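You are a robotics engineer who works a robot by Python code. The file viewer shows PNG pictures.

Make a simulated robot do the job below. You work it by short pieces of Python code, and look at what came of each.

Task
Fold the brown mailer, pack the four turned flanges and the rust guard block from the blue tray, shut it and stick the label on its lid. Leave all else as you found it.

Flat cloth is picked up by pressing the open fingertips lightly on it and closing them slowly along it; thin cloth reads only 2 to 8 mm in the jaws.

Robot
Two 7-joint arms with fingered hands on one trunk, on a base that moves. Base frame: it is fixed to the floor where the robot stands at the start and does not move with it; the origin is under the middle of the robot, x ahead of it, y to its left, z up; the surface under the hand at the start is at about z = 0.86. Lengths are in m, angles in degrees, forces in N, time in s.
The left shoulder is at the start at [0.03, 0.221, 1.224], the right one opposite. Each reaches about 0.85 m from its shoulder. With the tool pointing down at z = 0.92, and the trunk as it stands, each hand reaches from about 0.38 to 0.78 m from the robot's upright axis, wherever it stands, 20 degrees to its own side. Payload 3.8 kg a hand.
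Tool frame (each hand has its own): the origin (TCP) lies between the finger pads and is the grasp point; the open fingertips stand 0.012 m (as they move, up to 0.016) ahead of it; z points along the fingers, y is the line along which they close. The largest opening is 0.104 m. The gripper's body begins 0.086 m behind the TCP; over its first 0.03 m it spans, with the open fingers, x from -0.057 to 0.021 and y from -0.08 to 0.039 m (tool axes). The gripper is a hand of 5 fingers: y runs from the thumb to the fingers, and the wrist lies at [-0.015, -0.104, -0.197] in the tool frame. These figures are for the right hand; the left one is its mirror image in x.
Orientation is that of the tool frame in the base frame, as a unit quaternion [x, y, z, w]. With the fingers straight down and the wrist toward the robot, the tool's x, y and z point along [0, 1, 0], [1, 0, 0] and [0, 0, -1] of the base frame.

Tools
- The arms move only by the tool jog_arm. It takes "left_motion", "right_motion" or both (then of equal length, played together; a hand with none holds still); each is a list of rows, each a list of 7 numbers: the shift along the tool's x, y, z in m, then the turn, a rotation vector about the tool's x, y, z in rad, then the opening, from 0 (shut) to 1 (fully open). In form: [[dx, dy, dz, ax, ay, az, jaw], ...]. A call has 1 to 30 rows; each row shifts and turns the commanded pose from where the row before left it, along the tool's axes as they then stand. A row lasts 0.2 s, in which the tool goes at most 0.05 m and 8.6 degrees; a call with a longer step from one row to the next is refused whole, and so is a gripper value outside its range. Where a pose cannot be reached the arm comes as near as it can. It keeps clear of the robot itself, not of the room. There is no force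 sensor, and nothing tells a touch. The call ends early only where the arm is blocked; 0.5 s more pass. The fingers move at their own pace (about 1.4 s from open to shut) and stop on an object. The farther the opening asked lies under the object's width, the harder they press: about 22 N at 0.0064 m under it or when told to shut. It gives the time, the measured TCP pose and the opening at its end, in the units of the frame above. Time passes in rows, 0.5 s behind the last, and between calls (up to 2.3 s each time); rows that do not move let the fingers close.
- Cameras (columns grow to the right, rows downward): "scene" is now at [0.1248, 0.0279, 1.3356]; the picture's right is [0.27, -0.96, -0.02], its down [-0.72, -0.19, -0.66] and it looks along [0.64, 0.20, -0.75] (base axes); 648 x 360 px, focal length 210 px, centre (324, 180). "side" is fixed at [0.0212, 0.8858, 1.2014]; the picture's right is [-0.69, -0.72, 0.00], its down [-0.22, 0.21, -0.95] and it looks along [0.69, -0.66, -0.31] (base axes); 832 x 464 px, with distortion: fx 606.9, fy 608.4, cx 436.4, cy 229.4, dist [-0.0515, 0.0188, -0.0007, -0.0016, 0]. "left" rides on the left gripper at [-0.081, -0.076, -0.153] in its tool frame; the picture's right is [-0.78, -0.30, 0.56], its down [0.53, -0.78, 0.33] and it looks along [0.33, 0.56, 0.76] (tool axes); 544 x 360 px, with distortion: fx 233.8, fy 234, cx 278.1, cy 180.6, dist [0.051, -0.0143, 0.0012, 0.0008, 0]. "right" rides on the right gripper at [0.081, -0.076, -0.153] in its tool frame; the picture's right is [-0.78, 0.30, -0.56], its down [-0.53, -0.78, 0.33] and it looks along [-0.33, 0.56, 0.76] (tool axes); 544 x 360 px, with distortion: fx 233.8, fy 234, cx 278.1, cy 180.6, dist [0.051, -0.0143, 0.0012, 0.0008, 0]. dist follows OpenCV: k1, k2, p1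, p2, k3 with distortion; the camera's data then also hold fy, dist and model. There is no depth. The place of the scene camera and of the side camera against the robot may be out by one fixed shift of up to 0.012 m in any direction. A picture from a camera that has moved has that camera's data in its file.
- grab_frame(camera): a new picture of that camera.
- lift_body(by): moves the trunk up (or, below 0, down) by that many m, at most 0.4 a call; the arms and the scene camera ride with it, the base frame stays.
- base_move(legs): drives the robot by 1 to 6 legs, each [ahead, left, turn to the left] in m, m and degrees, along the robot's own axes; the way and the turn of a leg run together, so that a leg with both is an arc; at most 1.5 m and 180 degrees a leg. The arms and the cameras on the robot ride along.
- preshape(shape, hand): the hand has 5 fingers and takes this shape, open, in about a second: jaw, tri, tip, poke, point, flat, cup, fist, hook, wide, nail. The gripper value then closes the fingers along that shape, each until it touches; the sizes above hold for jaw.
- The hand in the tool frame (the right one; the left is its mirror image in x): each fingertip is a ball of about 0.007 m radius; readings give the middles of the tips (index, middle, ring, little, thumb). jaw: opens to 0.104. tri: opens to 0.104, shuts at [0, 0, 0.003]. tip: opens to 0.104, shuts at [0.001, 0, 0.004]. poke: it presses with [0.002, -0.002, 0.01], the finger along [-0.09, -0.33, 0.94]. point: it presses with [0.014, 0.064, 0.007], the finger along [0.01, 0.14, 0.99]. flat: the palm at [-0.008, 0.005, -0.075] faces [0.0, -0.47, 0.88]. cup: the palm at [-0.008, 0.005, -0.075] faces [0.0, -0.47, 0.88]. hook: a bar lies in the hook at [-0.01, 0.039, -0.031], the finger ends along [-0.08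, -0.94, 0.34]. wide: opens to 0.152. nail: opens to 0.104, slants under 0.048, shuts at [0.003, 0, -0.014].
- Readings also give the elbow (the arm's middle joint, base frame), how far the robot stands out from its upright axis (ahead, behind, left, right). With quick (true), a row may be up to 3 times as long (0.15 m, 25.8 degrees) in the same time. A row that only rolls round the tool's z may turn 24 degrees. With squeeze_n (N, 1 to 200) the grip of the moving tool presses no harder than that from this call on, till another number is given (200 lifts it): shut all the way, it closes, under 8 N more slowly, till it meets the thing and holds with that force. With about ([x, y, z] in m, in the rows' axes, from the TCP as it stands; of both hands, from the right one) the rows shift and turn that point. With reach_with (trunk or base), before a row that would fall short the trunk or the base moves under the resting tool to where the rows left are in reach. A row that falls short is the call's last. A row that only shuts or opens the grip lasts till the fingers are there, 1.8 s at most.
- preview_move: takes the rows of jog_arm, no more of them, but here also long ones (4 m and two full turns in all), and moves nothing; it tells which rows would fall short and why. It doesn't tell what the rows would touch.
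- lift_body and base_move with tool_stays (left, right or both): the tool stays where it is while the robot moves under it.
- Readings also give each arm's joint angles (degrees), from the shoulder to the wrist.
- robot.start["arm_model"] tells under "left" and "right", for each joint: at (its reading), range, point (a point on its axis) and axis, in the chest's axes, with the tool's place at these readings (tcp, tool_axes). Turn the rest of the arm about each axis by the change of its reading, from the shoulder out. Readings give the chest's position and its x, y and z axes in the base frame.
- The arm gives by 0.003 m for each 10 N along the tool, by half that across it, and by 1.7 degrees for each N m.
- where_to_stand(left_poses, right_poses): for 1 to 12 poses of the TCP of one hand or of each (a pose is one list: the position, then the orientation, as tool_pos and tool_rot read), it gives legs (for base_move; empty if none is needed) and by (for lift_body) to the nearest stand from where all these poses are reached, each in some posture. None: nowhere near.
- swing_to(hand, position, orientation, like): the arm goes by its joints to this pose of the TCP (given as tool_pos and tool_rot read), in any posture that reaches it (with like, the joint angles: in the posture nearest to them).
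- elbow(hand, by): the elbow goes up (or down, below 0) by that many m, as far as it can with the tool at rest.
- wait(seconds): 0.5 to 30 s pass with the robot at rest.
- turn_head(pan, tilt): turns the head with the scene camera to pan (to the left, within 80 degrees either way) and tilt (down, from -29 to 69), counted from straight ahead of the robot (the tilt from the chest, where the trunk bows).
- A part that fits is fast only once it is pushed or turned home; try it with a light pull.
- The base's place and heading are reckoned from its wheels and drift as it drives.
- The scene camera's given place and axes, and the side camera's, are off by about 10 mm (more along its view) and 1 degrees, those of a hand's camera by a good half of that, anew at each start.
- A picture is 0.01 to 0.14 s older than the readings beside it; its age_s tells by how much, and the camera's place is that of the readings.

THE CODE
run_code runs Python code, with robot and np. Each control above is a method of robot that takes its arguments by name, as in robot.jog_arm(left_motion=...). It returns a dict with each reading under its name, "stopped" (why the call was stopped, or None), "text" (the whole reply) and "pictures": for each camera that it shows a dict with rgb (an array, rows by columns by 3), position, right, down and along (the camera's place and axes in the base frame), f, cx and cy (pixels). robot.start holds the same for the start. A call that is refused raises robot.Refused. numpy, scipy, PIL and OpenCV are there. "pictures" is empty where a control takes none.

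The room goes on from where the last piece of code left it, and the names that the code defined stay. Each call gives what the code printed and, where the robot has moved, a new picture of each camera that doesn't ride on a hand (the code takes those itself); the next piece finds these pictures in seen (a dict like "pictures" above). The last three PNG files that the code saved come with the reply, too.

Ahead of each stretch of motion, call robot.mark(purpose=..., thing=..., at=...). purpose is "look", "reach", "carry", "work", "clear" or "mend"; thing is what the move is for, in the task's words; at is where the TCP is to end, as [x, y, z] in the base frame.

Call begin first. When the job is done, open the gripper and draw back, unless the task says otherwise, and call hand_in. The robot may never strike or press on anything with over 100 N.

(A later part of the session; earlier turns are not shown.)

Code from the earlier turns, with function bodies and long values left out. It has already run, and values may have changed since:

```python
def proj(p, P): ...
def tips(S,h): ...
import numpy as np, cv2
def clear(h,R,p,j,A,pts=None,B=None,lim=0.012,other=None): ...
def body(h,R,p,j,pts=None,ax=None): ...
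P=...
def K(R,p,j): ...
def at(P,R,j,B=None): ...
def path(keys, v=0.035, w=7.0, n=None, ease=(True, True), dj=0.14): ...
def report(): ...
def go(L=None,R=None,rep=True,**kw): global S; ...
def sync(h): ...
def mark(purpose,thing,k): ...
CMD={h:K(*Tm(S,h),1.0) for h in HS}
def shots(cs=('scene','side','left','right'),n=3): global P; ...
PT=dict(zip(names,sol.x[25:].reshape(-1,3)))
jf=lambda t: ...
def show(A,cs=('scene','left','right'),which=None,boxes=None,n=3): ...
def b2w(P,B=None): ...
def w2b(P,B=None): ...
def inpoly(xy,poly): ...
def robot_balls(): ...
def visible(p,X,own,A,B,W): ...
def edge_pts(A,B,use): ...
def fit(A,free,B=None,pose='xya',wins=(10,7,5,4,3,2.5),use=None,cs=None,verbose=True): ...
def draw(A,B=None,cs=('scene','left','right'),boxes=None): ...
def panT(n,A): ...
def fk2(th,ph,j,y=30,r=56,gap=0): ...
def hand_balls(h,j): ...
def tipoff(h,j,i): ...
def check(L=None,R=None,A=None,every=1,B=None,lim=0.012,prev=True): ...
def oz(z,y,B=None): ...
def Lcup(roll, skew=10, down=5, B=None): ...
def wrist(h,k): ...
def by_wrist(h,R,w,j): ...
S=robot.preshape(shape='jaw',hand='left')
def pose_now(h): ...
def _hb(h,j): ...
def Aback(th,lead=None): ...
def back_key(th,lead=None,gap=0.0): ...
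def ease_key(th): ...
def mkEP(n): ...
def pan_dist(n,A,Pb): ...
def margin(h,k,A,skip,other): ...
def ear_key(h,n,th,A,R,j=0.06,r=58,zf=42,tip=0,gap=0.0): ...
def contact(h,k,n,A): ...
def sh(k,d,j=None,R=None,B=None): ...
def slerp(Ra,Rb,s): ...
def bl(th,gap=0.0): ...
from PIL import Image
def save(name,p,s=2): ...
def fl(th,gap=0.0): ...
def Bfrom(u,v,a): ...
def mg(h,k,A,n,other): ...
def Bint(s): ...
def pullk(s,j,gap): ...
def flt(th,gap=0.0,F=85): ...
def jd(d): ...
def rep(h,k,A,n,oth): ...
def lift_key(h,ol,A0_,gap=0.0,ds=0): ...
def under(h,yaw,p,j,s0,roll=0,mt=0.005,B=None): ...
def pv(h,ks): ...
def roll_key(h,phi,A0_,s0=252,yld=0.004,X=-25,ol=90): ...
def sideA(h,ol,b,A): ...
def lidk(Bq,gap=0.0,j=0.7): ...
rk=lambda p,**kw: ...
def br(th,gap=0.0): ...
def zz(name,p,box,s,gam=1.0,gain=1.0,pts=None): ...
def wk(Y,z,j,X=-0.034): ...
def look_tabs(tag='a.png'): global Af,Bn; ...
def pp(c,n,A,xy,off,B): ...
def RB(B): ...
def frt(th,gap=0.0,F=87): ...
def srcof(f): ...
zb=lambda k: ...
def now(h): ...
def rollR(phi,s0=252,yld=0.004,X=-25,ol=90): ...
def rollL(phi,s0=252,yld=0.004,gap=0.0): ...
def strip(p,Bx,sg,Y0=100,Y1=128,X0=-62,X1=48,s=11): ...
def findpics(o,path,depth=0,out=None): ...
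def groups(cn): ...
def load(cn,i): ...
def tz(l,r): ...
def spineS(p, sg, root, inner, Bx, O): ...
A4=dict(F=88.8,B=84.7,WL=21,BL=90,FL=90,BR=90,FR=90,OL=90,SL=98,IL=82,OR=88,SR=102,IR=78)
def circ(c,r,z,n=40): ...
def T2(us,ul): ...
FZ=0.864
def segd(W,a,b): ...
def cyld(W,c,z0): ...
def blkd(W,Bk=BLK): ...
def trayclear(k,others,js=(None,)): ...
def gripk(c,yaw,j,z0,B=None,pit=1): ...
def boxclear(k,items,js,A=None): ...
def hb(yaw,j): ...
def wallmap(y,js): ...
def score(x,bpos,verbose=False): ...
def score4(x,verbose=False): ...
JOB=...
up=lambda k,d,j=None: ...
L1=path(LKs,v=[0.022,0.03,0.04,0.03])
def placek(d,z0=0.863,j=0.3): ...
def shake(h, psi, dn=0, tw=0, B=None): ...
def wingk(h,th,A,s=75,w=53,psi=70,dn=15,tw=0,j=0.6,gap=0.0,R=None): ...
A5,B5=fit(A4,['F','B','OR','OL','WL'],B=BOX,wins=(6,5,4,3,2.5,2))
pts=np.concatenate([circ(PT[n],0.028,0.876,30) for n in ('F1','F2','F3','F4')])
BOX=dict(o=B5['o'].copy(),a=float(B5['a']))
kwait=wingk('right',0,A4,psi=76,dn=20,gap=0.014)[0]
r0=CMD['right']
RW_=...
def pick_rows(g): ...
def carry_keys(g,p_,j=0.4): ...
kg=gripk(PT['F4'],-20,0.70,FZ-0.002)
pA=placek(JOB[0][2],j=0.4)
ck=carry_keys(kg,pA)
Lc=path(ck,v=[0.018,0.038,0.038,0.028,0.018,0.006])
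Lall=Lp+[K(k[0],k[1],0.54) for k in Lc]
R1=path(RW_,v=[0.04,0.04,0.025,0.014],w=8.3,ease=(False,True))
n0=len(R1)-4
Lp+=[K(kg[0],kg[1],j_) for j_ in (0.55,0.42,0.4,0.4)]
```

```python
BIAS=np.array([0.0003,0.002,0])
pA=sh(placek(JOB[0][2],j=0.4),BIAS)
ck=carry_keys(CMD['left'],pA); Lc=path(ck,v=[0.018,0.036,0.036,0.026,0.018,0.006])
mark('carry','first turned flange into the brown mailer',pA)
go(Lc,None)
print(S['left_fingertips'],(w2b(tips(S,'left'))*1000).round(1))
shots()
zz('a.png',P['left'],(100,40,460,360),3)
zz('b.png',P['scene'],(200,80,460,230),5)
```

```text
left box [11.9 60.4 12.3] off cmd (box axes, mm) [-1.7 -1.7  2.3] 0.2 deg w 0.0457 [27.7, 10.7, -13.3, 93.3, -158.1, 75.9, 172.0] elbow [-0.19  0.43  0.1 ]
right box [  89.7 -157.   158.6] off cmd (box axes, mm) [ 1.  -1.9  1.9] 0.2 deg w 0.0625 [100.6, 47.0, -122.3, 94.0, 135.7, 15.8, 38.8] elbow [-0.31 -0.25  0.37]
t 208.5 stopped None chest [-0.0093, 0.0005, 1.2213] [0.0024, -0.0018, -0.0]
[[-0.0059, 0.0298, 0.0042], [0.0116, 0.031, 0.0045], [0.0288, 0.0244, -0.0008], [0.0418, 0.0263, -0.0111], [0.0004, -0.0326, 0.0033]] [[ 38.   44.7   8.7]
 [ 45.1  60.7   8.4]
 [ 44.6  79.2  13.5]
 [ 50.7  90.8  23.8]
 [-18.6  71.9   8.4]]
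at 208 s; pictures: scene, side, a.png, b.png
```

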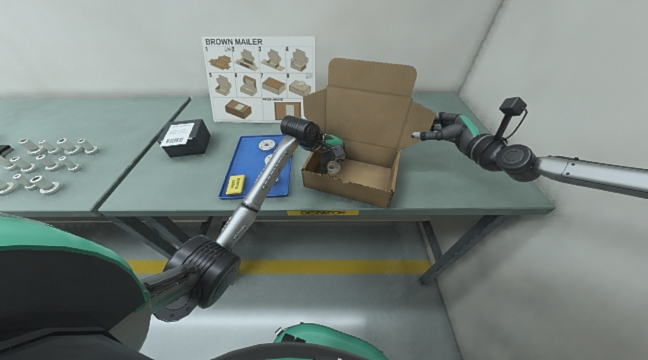

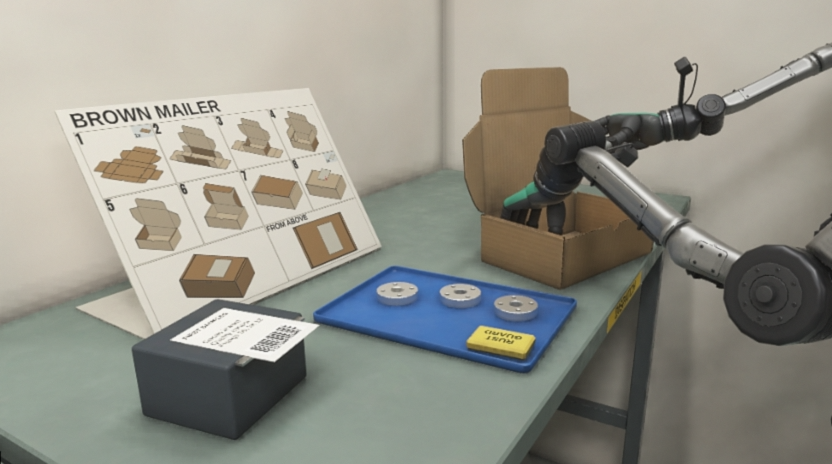

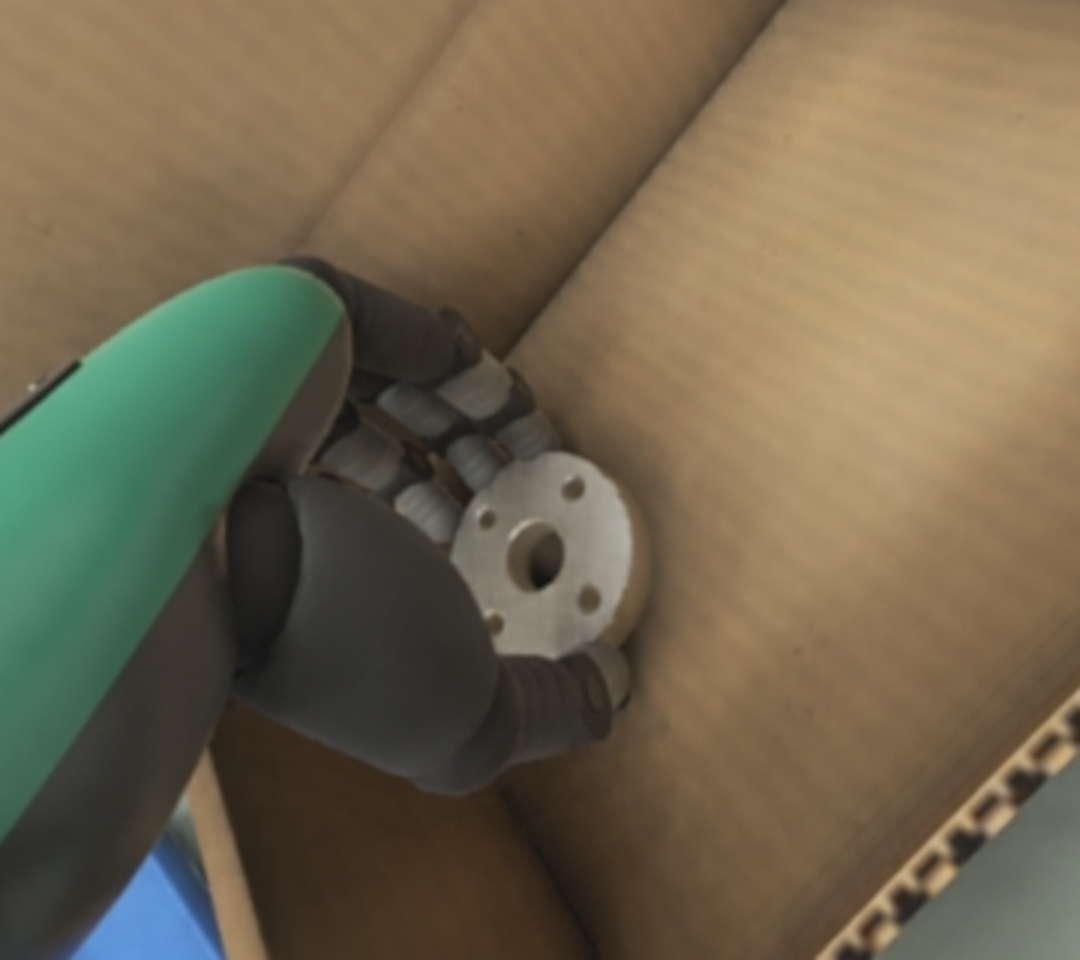

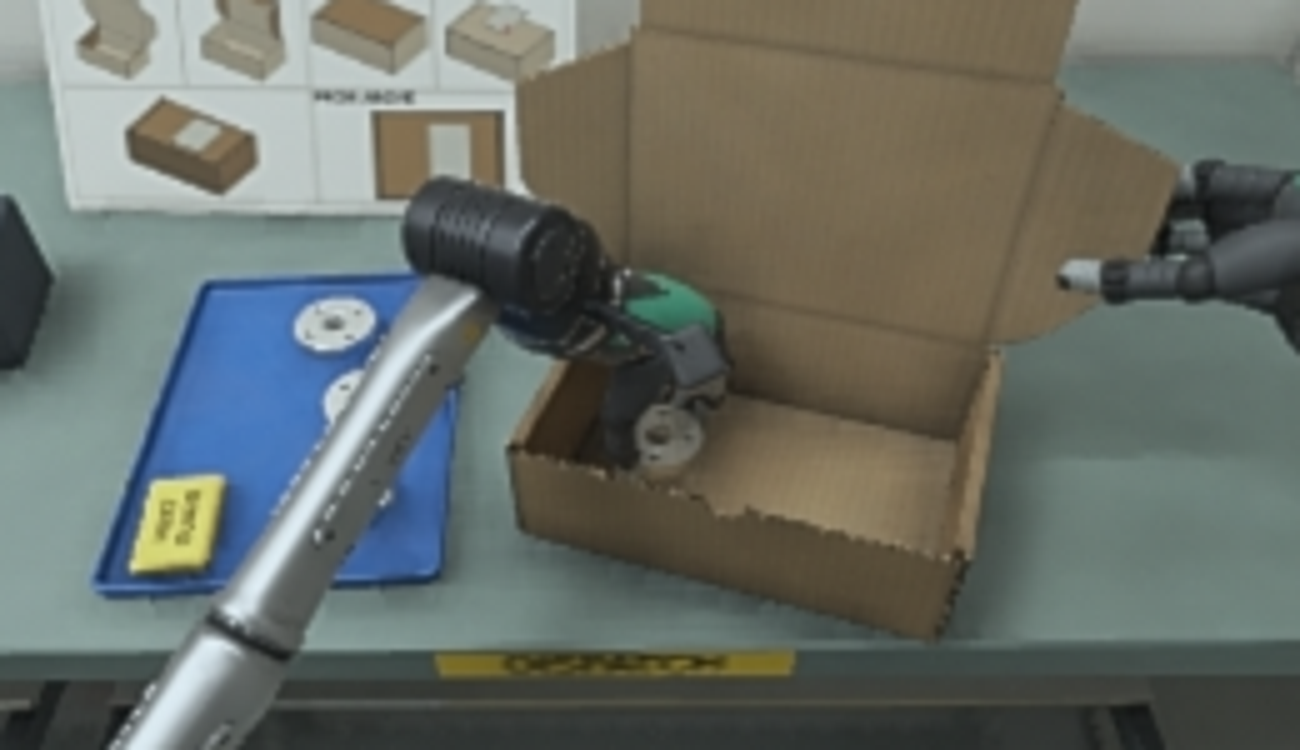

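```python
def fetch_keys(g,jr=0.62):
    k0=CMD['left']; a=w2b(k0[1]); b=w2b(g[1]); t=np.clip((0.175-a[1])/(b[1]-a[1]),0.3,0.75)
    m=a+(b-a)*t; m[2]=0.106; m[0]=min(m[0],-0.014); m1=a+np.array([0,0.010,0]); m1[2]=0.098; m1[0]=min(m1[0],a[0]-0.004)
    return [K(k0[0],k0[1],jr),up(k0,0.045,jr),at(m1,k0[0],jr),at(m,slerp(k0[0],g[0],0.6),g[2]),up(g,0.045),up(g,0.013),g]
def fetch_rows(g,jr=0.62):
    k0=CMD['left']
    rel=[K(k0[0],k0[1],0.55),K(k0[0],k0[1],jr),up(k0,0.002,jr)]
    ks=fetch_keys(g,jr); ks[0]=rel[-1]
    return rel,path(ks,v=[0.022,0.032,0.04,0.036,0.018,0.006])
GB=np.array([0.0003,0.002,0])
g=sh(gripk(PT['F3'],-45,0.66,FZ-0.0025),GB); pB=sh(placek(JOB[1][2],j=0.4),BIAS)
rel,Lf=fetch_rows(g); print(len(Lf),trayclear(gripk(PT['F3'],-45,0.66,FZ),['F1','F2','blk'],(None,0.5)))
def quickcheck(ks,A=None,j=None):
    A=A or A4
    for i,k in enumerate(ks):
        c=clear('left',k[0],k[1],j or max(k[2],0.5),A,None,None,0.010)
        c=', '.join(x for x in c.split(', ') if x and not x.startswith(('table','tray','base')))
        if c: print(i,(w2b(k[1])*1000).round(0),c)
quickcheck(Lf); print(pv('left',rel+Lf))
ck=carry_keys(g,pB); print(pv('left',Lf[::3]+[g]+path(ck,v=0.04)))
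quickcheck(path(ck,v=[0.018,0.036,0.036,0.026,0.018,0.006]))
```

```text
15 (0.0053, 'rim/index_tip')
0 [14. 62. 20.] B/ring 9
every row is in reach
every row is in reach
at 208 s; pictures: scene, side
```

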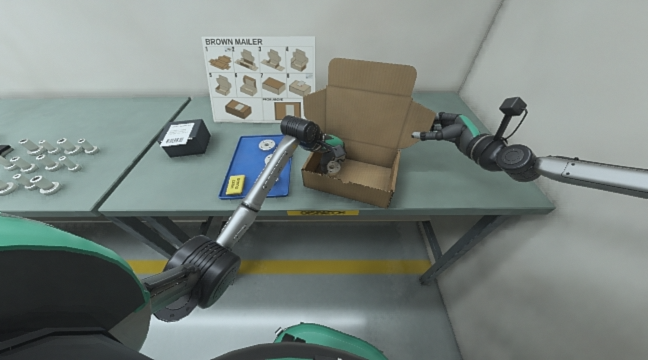

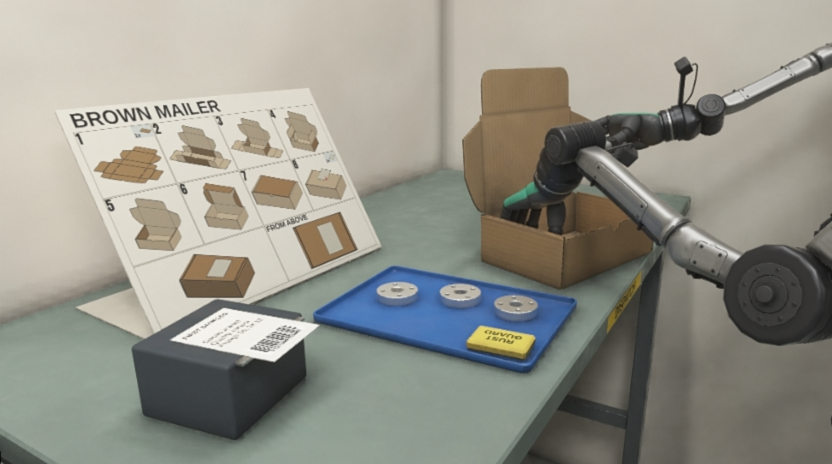

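```python
def release(thing,jr=0.62):
    k0=CMD['left']; mark('clear',thing,k0); go([K(k0[0],k0[1],jr)],None,rep=False); print('open',S['left_grip_width'],S['t'])
    assert S['left_grip_width']>jr*0.104-0.005
def fetch(g,thing,jr=0.62,jc=0.4):
    ks=fetch_keys(g,jr); L=path(ks,v=[0.022,0.032,0.04,0.036,0.018,0.006])+[K(g[0],g[1],jc+0.1),K(g[0],g[1],jc),K(g[0],g[1],jc)]
    mark('reach',thing,g); go(L,None)
    print(S['left_fingertips'],(tips(S,'left')[:,2]-FZ).round(4))
release('first turned flange'); fetch(g,'second turned flange in the blue tray')
shots()
zz('a.png',P['left'],(100,40,460,360),3)
zz('b.png',P['scene'],(200,80,460,230),5)
```

```text
open 0.0664 210.0
left box [-95.7 228.9  13.6] off cmd (box axes, mm) [-1.  -1.   2.6] 0.3 deg w 0.0459 [13.6, 26.9, 11.4, 99.5, -123.7, 89.0, 131.2] elbow [-0.24  0.54  0.11]
right box [  89.7 -157.2  158.3] off cmd (box axes, mm) [ 1.  -2.1  1.6] 0.2 deg w 0.0625 [100.6, 47.0, -122.3, 94.0, 135.7, 15.8, 38.8] elbow [-0.31 -0.25  0.37]
t 214.8 stopped None chest [-0.0092, 0.0003, 1.2211] [0.0024, -0.0018, -0.0]
[[-0.0057, 0.0322, 0.0042], [0.0106, 0.032, 0.0043], [0.0279, 0.025, -0.0003], [0.042, 0.026, -0.0119], [-0.0013, -0.0322, 0.0031]] [0.009  0.0089 0.0134 0.0251 0.0089]
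at 215 s; pictures: scene, side, a.png, b.png
```

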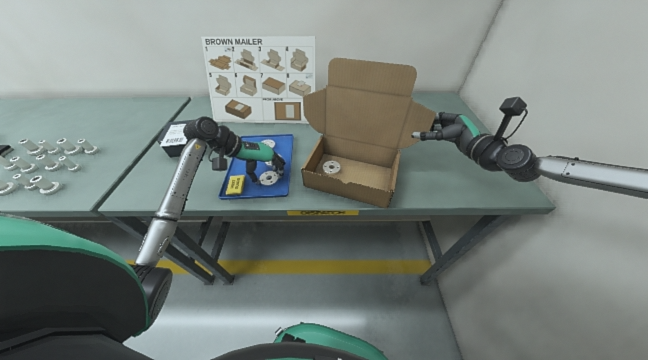

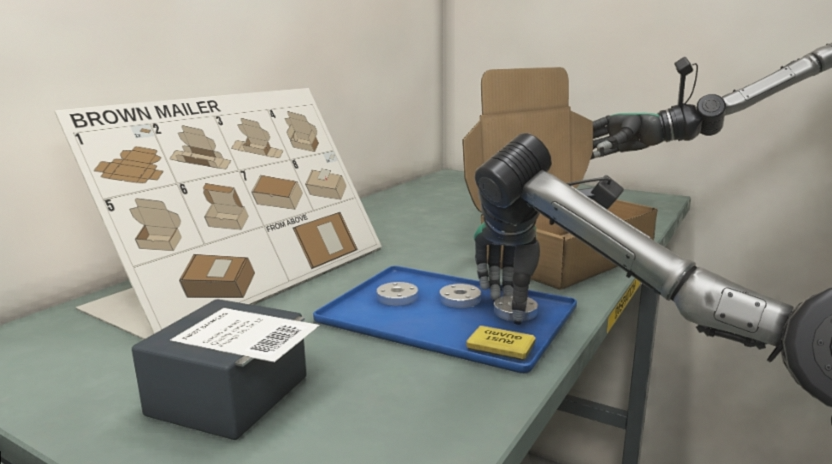

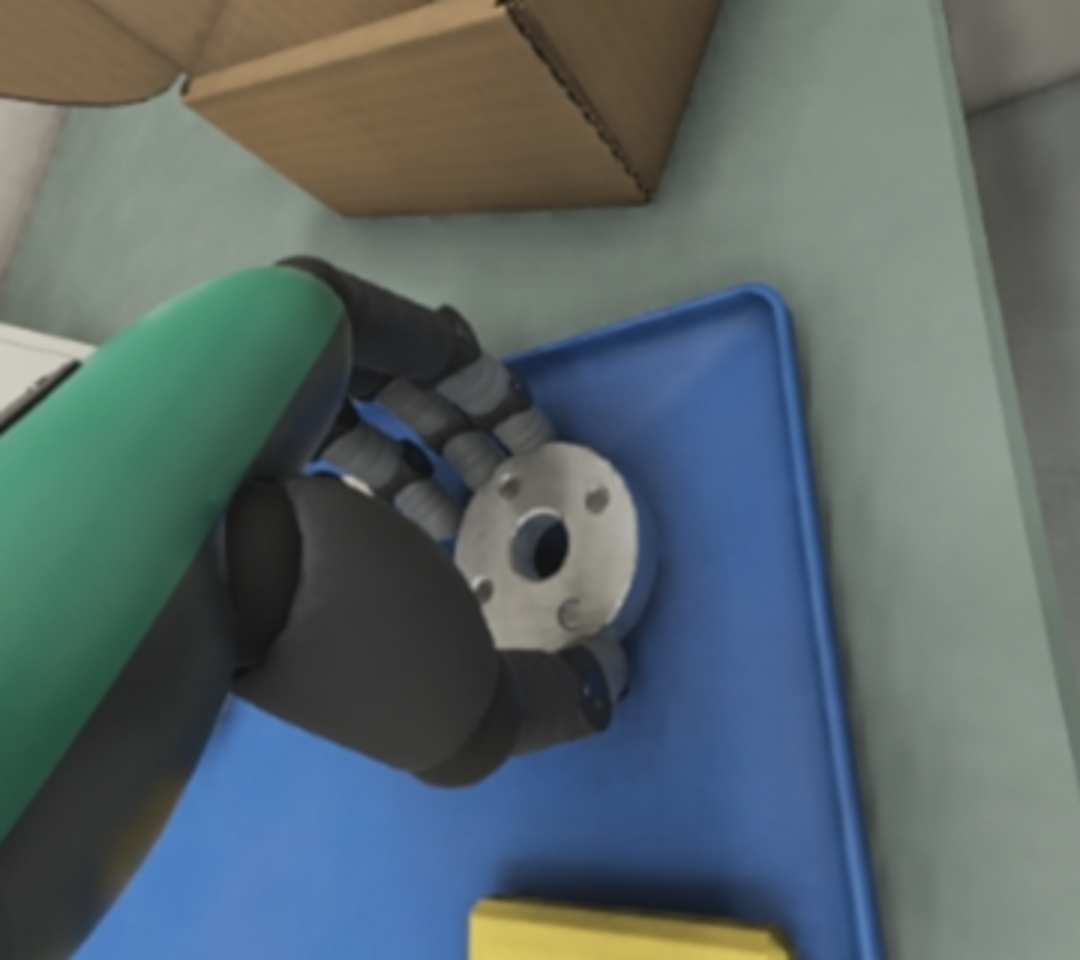

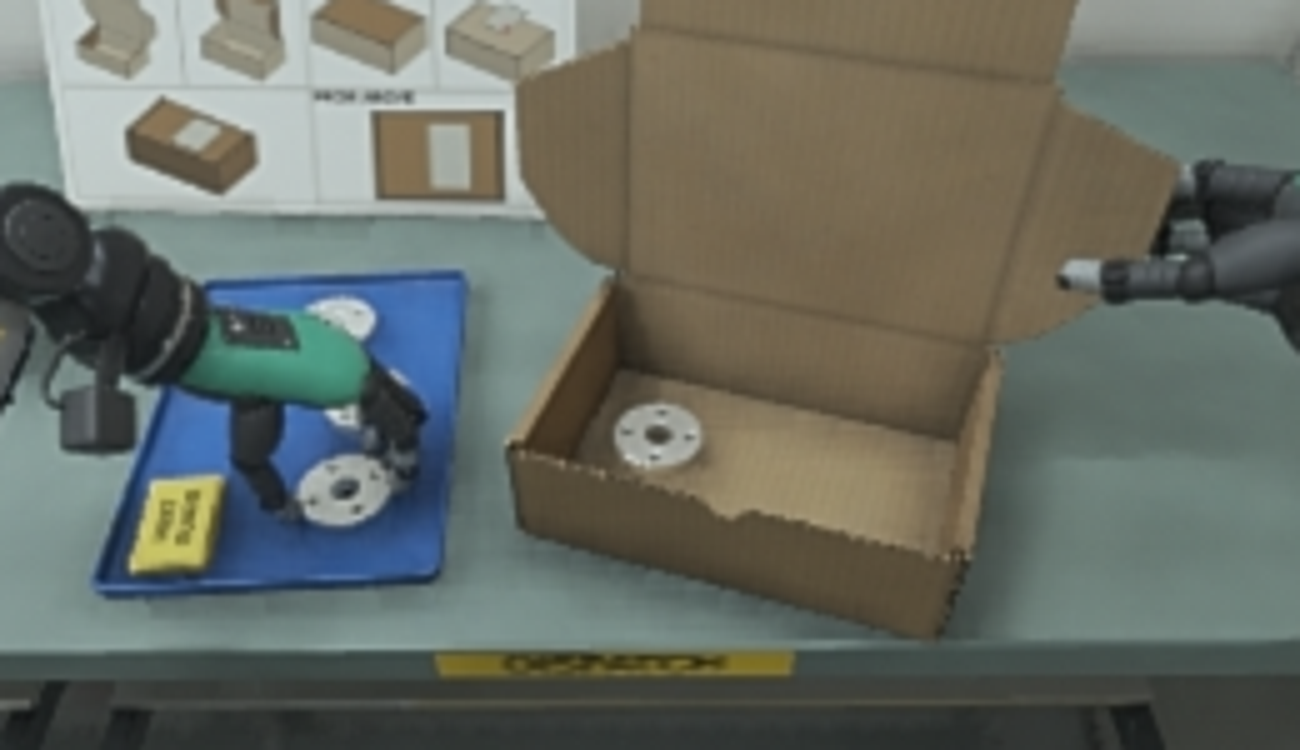

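```python
WRH=body('right',*now('right'))[0]
def carry(p_,thing,j=0.4):
    ck=carry_keys(CMD['left'],p_,j); L=path(ck,v=[0.018,0.036,0.036,0.026,0.018,0.006])
    for i,k in enumerate(L):
        c=clear('left',k[0],k[1],0.5,A4,None,None,0.008,WRH); c=', '.join(x for x in c.split(', ') if x and not x.startswith(('table','tray','base')))
        if c: print(i,(w2b(k[1])*1000).round(0),c)
    t=pv('left',L); assert 'every row is in reach' in t,t
    mark('carry',thing,p_); go(L,None); print(S['left_fingertips'],(w2b(tips(S,'left'))[:,2]*1000).round(1))
carry(pB,'second turned flange into the brown mailer')
shots()
zz('a.png',P['left'],(100,40,460,360),3)
for y in (-45,-50,-55,-60):
    g=sh(gripk(PT['F1'],y,0.66,FZ-0.0025),GB); print(y,trayclear(gripk(PT['F1'],y,0.66,FZ),['F2','blk'],(None,0.5)),pv('left',path(fetch_keys(g),v=0.04)))
```

```text
left box [-35.7 -62.   12.5] off cmd (box axes, mm) [-1.2 -1.   2.5] 0.4 deg w 0.0458 [34.3, 12.6, -28.8, 89.9, -133.9, 78.1, 148.0] elbow [-0.17  0.43  0.12]
right box [  89.8 -157.2  158.3] off cmd (box axes, mm) [ 1.1 -2.1  1.6] 0.2 deg w 0.0625 [100.6, 47.0, -122.3, 94.0, 135.7, 15.8, 38.8] elbow [-0.31 -0.25  0.37]
t 218.6 stopped None chest [-0.0091, 0.0004, 1.2212] [0.0024, -0.0018, -0.0]
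[[-0.0057, 0.0322, 0.0042], [0.0106, 0.032, 0.0043], [0.0279, 0.025, -0.0003], [0.042, 0.026, -0.0119], [-0.0002, -0.032, 0.002]] [ 8.8  8.7 13.2 24.8 10. ]
-45 (0.0062, 'rim/ring_tip') every row is in reach
-50 (0.0086, 'rim/ring_tip') every row is in reach
-55 (0.0113, 'rim/ring_tip') every row is in reach
-60 (0.0144, 'rim/ring_tip') left hand would fall short: row 15, 16 (row 15: the arm is stretched; short by 0.02 m and 0.0 degrees; the last pose is in reach with the trunk moved
at 219 s; pictures: scene, side, a.png
```

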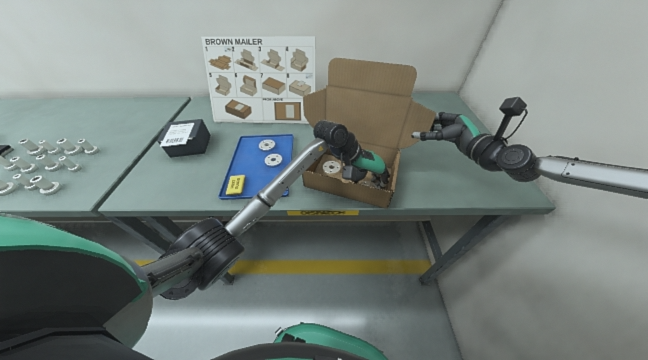

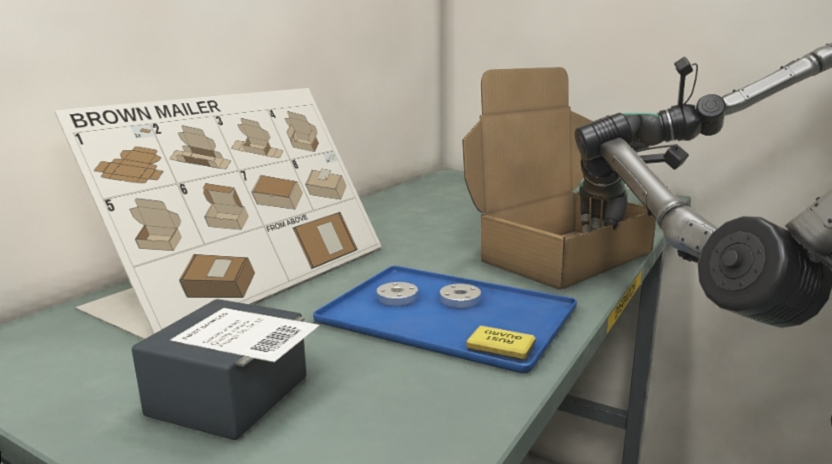

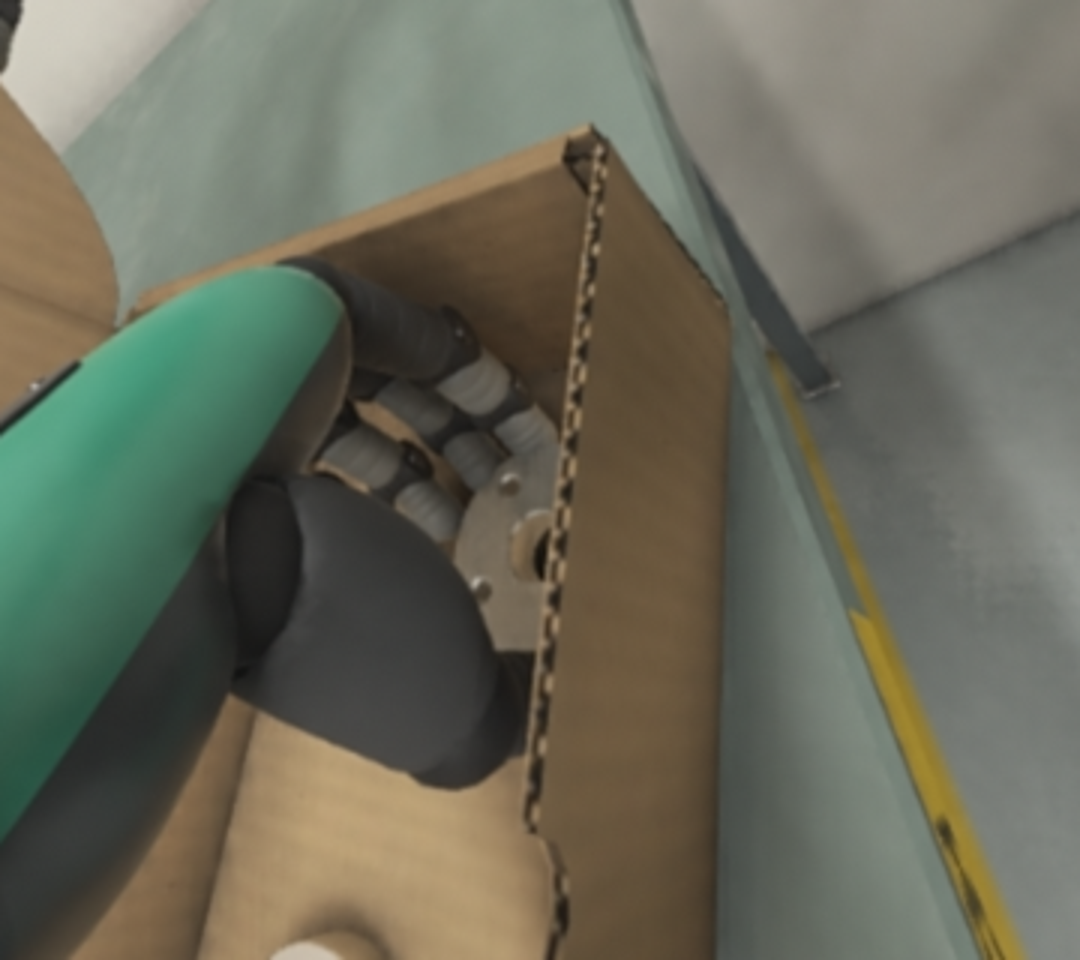

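```python
g=sh(gripk(PT['F1'],-47,0.66,FZ-0.0025),GB)
Lf=path(fetch_keys(g),v=[0.022,0.032,0.04,0.036,0.018,0.006])
bad=[(i,clear('left',*k,A4,None,None,0.014)) for i,k in enumerate(Lf)]
bad=[(i,c) for i,c in bad if any(not x.startswith(('table','tray','base')) for x in c.split(', ') if x)]
print(bad)
if not any(('WL' in c or 'lid' in c or 'card' in c) for i,c in bad):
    release('second turned flange'); fetch(g,'third turned flange in the blue tray')
    shots(); zz('a.png',P['left'],(100,40,460,360),3); zz('b.png',P['scene'],(200,80,460,230),5)
```

```text
[(0, 'table/thumb_tip 9, base/thumb_tip 7, F/thumb 13, FR/index 14, IR/index_tip 11'), (1, 'F/thumb 14, SR/index 14, IR/index_tip 12'), (2, 'IR/index_tip 14')]
open 0.0694 220.1
left box [ 41.8 315.4  14.1] off cmd (box axes, mm) [-1.7 -2.2  3.1] 0.3 deg w 0.0478 [57.0, 30.8, -9.6, 37.2, -118.4, 78.9, 107.8] elbow [-0.09  0.51  0.23]
right box [  89.5 -157.   158.4] off cmd (box axes, mm) [ 0.8 -1.9  1.7] 0.2 deg w 0.0625 [100.5, 47.0, -122.2, 94.0, 135.6, 15.8, 38.8] elbow [-0.31 -0.25  0.37]
t 225.6 stopped None chest [-0.0096, 0.0005, 1.2215] [0.0024, -0.0018, -0.0]
[[-0.0054, 0.0309, 0.0038], [0.0111, 0.0312, 0.0046], [0.0276, 0.0277, 0.0007], [0.0418, 0.0381, -0.0127], [-0.0003, -0.0331, 0.0034]] [0.0097 0.0088 0.0127 0.0262 0.0093]
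at 226 s; pictures: scene, side, a.png, b.png
```

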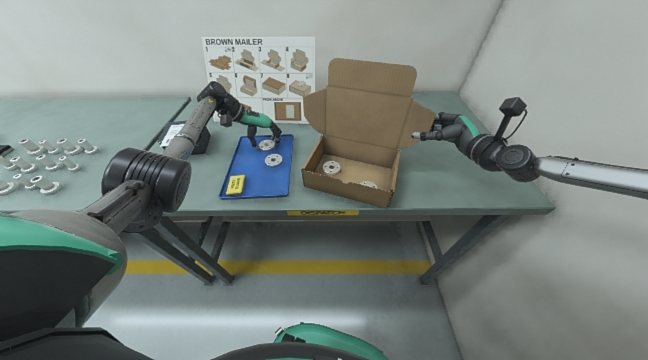

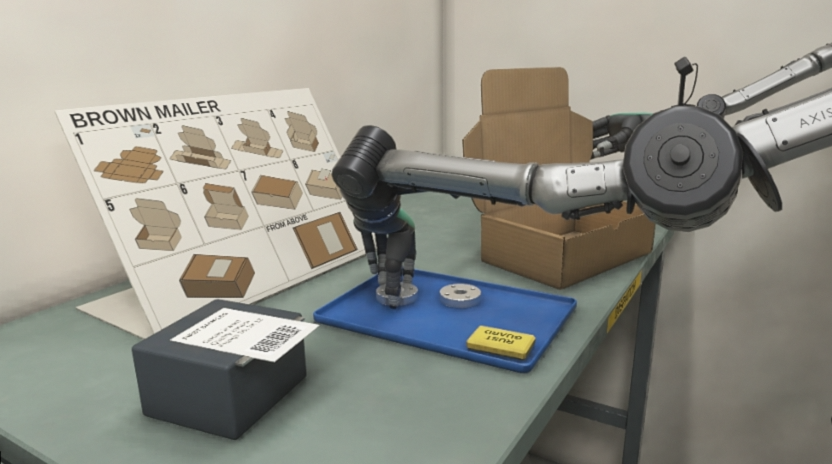

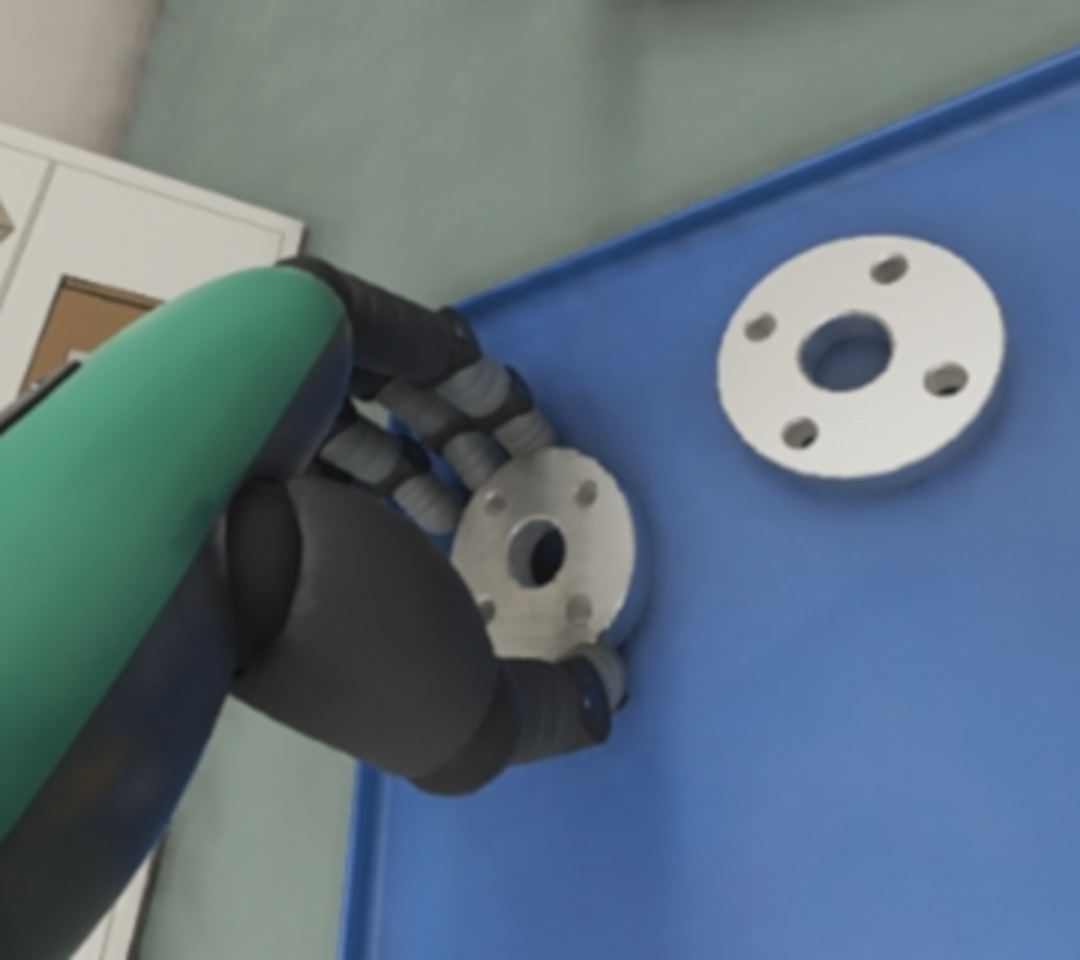

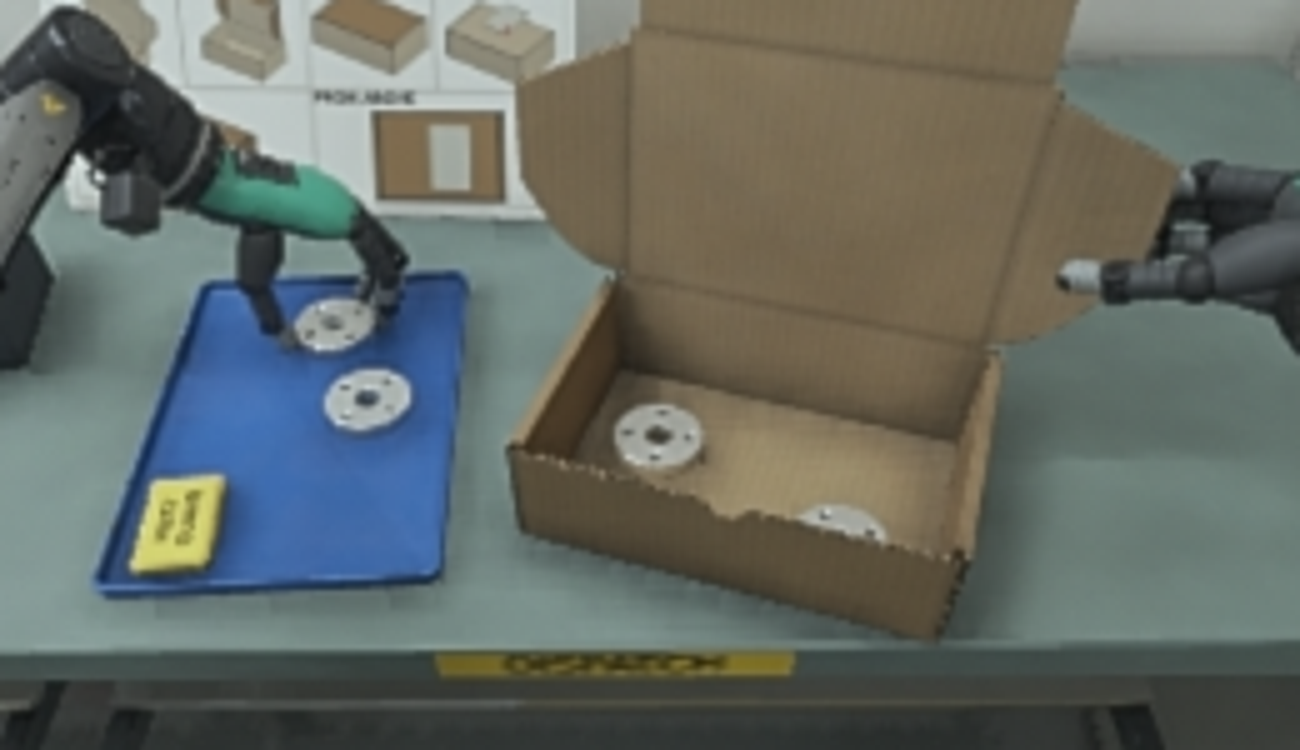

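```python
pC=sh(placek((0.024,-0.036,-90),j=0.4),BIAS)
ck=carry_keys(CMD['left'],pC); L=path(ck,v=[0.018,0.036,0.036,0.026,0.018,0.006])
for i,k in enumerate(L):
    print(i,(w2b(k[1])*1000).round(0),clear('left',k[0],k[1],0.52,A4,None,None,0.016,WRH))
print(pv('left',L))
```

```text
0 [ 43. 318.  20.] table/thumb_tip 11, tray/thumb_tip -5
1 [ 43. 318.  35.] tray/thumb_tip 11
2 [ 42. 316.  52.] 
3 [ 31. 297.  70.] 
4 [ 13. 263.  87.] 
5 [ -3. 222. 101.] 
6 [-12. 183. 108.] 
7 [-10. 147. 108.] 
8 [ -4. 105. 107.] 
9 [  3.  61. 106.] 
10 [  9.  21. 105.] 
11 [ 15.  -9. 102.] 
12 [ 19. -24.  98.] 
13 [ 22. -32.  71.] lid/little_tip 16
14 [ 22. -34.  46.] B/little_tip 13, lid/little 13
15 [ 22. -34.  27.] base/thumb_tip 16, B/little_tip 11, lid/little 12
16 [ 22. -34.  16.] table/thumb_tip 8, base/thumb_tip 5, B/little_tip 10, lid/palm 11
17 [ 22. -34.  11.] table/thumb_tip 2, base/thumb_tip 0, B/little_tip 9, lid/palm 10
18 [ 22. -34.  10.] table/thumb_tip 1, base/thumb_tip -1, B/little_tip 9, lid/palm 10
every row is in reach
at 226 s; pictures: scene, side
```

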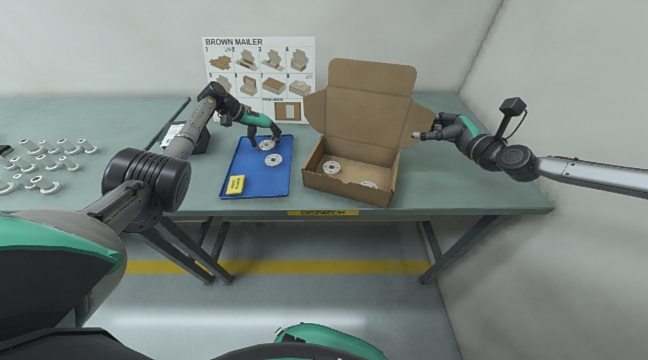

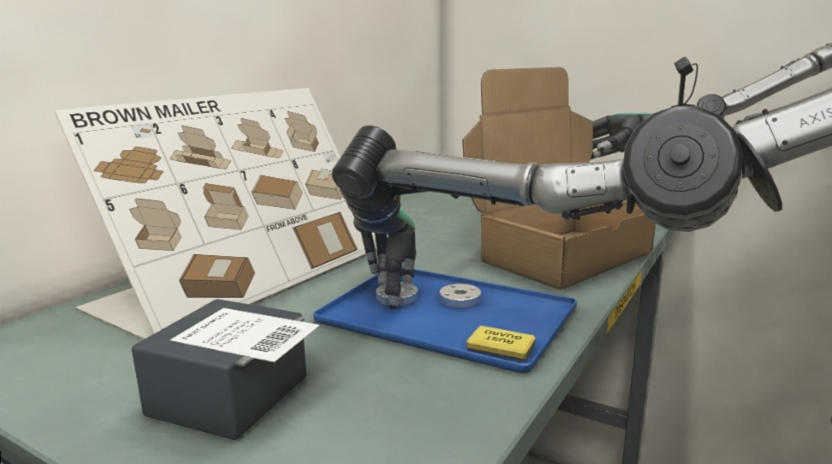

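```python
carry(pC,'third turned flange into the brown mailer')
shots(); zz('a.png',P['left'],(100,40,460,360),3)
for y in (-28,-32,-36,-40):
    g=sh(gripk(PT['F2'],y,0.64,FZ-0.0025),GB); print(y,trayclear(gripk(PT['F2'],y,0.64,FZ),['blk'],(None,0.5)),pv('left',path(fetch_keys(g),v=0.04)))
g=sh(gripk(PT['F2'],-33,0.64,FZ-0.0025),GB)
for i,k in enumerate(path(fetch_keys(g),v=[0.022,0.032,0.04,0.036,0.018,0.006])): print(i,clear('left',*k,A4,None,None,0.012,WRH))
```

```text
left box [ 22.6 -36.4  11.4] off cmd (box axes, mm) [ 0.3 -2.4  1.4] 0.3 deg w 0.046 [58.7, 9.5, -37.9, 50.1, -108.3, 83.0, 107.1] elbow [-0.09  0.39  0.21]
right box [  89.8 -157.2  158.3] off cmd (box axes, mm) [ 1.1 -2.1  1.6] 0.2 deg w 0.0625 [100.6, 47.0, -122.3, 94.0, 135.7, 15.8, 38.8] elbow [-0.31 -0.25  0.37]
t 229.6 stopped None chest [-0.0091, 0.0003, 1.2211] [0.0024, -0.0018, -0.0]
[[-0.007, 0.0297, 0.0045], [0.0111, 0.0312, 0.0046], [0.0274, 0.0239, 0.0007], [0.0433, 0.0408, -0.0124], [-0.0003, -0.0331, 0.0034]] [ 7.5  7.3 11.  24.4  7.4]
-28 (0.0065, 'rim/index_tip') every row is in reach
-32 (0.0053, 'rim/index_tip') every row is in reach
-36 (0.0042, 'rim/index_tip') every row is in reach
-40 (0.0034, 'rim/index_tip') every row is in reach
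0 table/thumb_tip 9, base/thumb_tip 7, B/little_tip 10, lid/palm 11
1 B/little_tip 12
2 
3 
4 
5 
6 
7 
8 
9 
10 
11 
12 
13 
14 tray/thumb_tip -1
15 table/thumb_tip 7, tray/thumb_tip -9
16 table/thumb_tip 3, tray/thumb_tip -13
17 table/thumb_tip 2, tray/thumb_tip -14
at 230 s; pictures: scene, side, a.png
```

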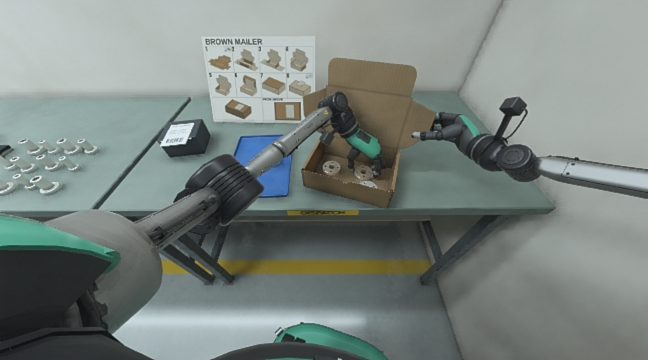

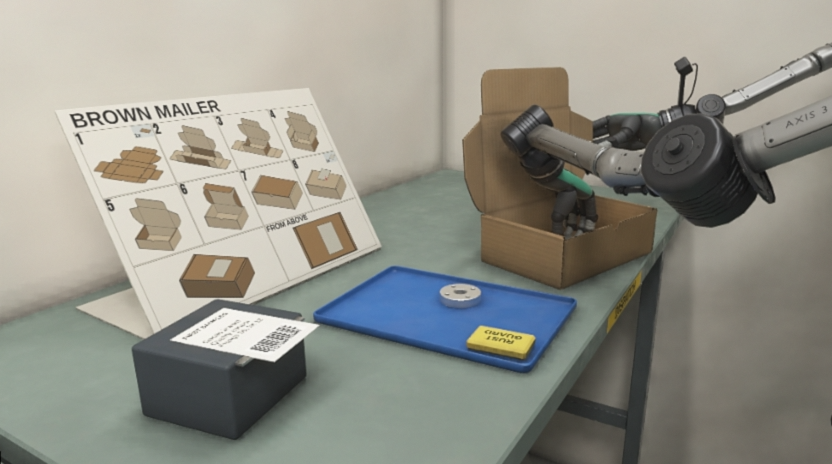

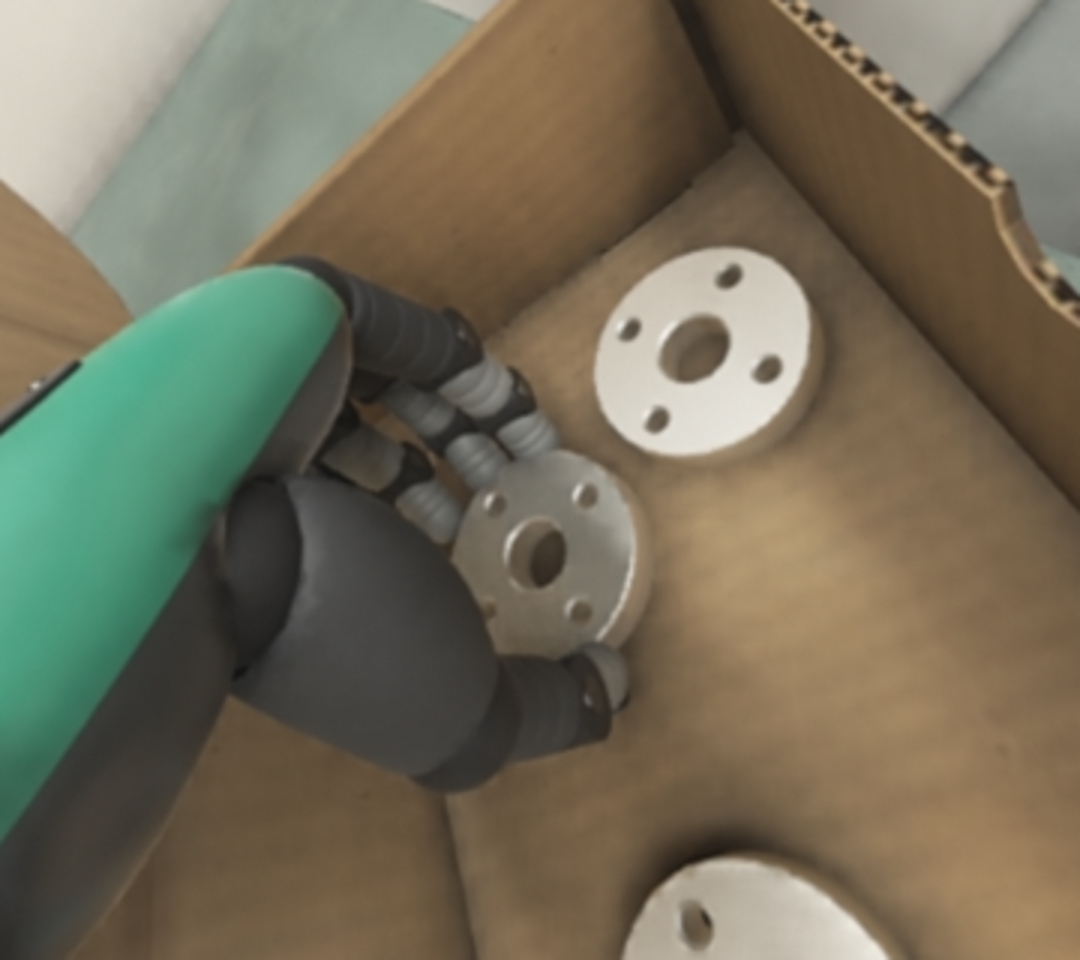

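```python
g=sh(gripk(PT['F2'],-31,0.64,FZ-0.003),GB)
release('third turned flange'); fetch(g,'fourth turned flange in the blue tray')
shots(); zz('a.png',P['left'],(100,40,460,360),3); zz('b.png',P['scene'],(200,80,460,230),5)
pD=sh(placek((-0.032,0.019,-56),j=0.4),BIAS)
print(boxclear(gripk(b2w((-0.032,0.019,0)),-56,0.6,0.863),[(0.013,0.061),(-0.034,-0.062),(0.025,-0.036)],(0.5,0.62)))
```

```text
open 0.0672 231.1
left box [-16.6 254.6  13. ] off cmd (box axes, mm) [ 0.9 -2.1  2.5] 0.3 deg w 0.0445 [28.0, 44.1, -13.4, 84.2, -114.6, 67.3, 148.8] elbow [-0.18  0.59  0.17]
right box [  89.4 -157.3  158.6] off cmd (box axes, mm) [ 0.6 -2.2  1.9] 0.2 deg w 0.0625 [100.6, 47.1, -122.3, 94.0, 135.8, 15.8, 38.8] elbow [-0.31 -0.25  0.37]
t 237.2 stopped None chest [-0.0097, 0.0002, 1.2209] [0.0024, -0.0018, -0.0]
[[-0.0068, 0.0293, 0.0034], [0.0112, 0.0312, 0.004], [0.0276, 0.0238, 0.0003], [0.0425, 0.0249, -0.0125], [0.0, -0.0334, 0.0033]] [0.0091 0.0085 0.012  0.0248 0.0082]
(0.0034, 'it2/ring_tip')
at 237 s; pictures: scene, side, a.png, b.png
```

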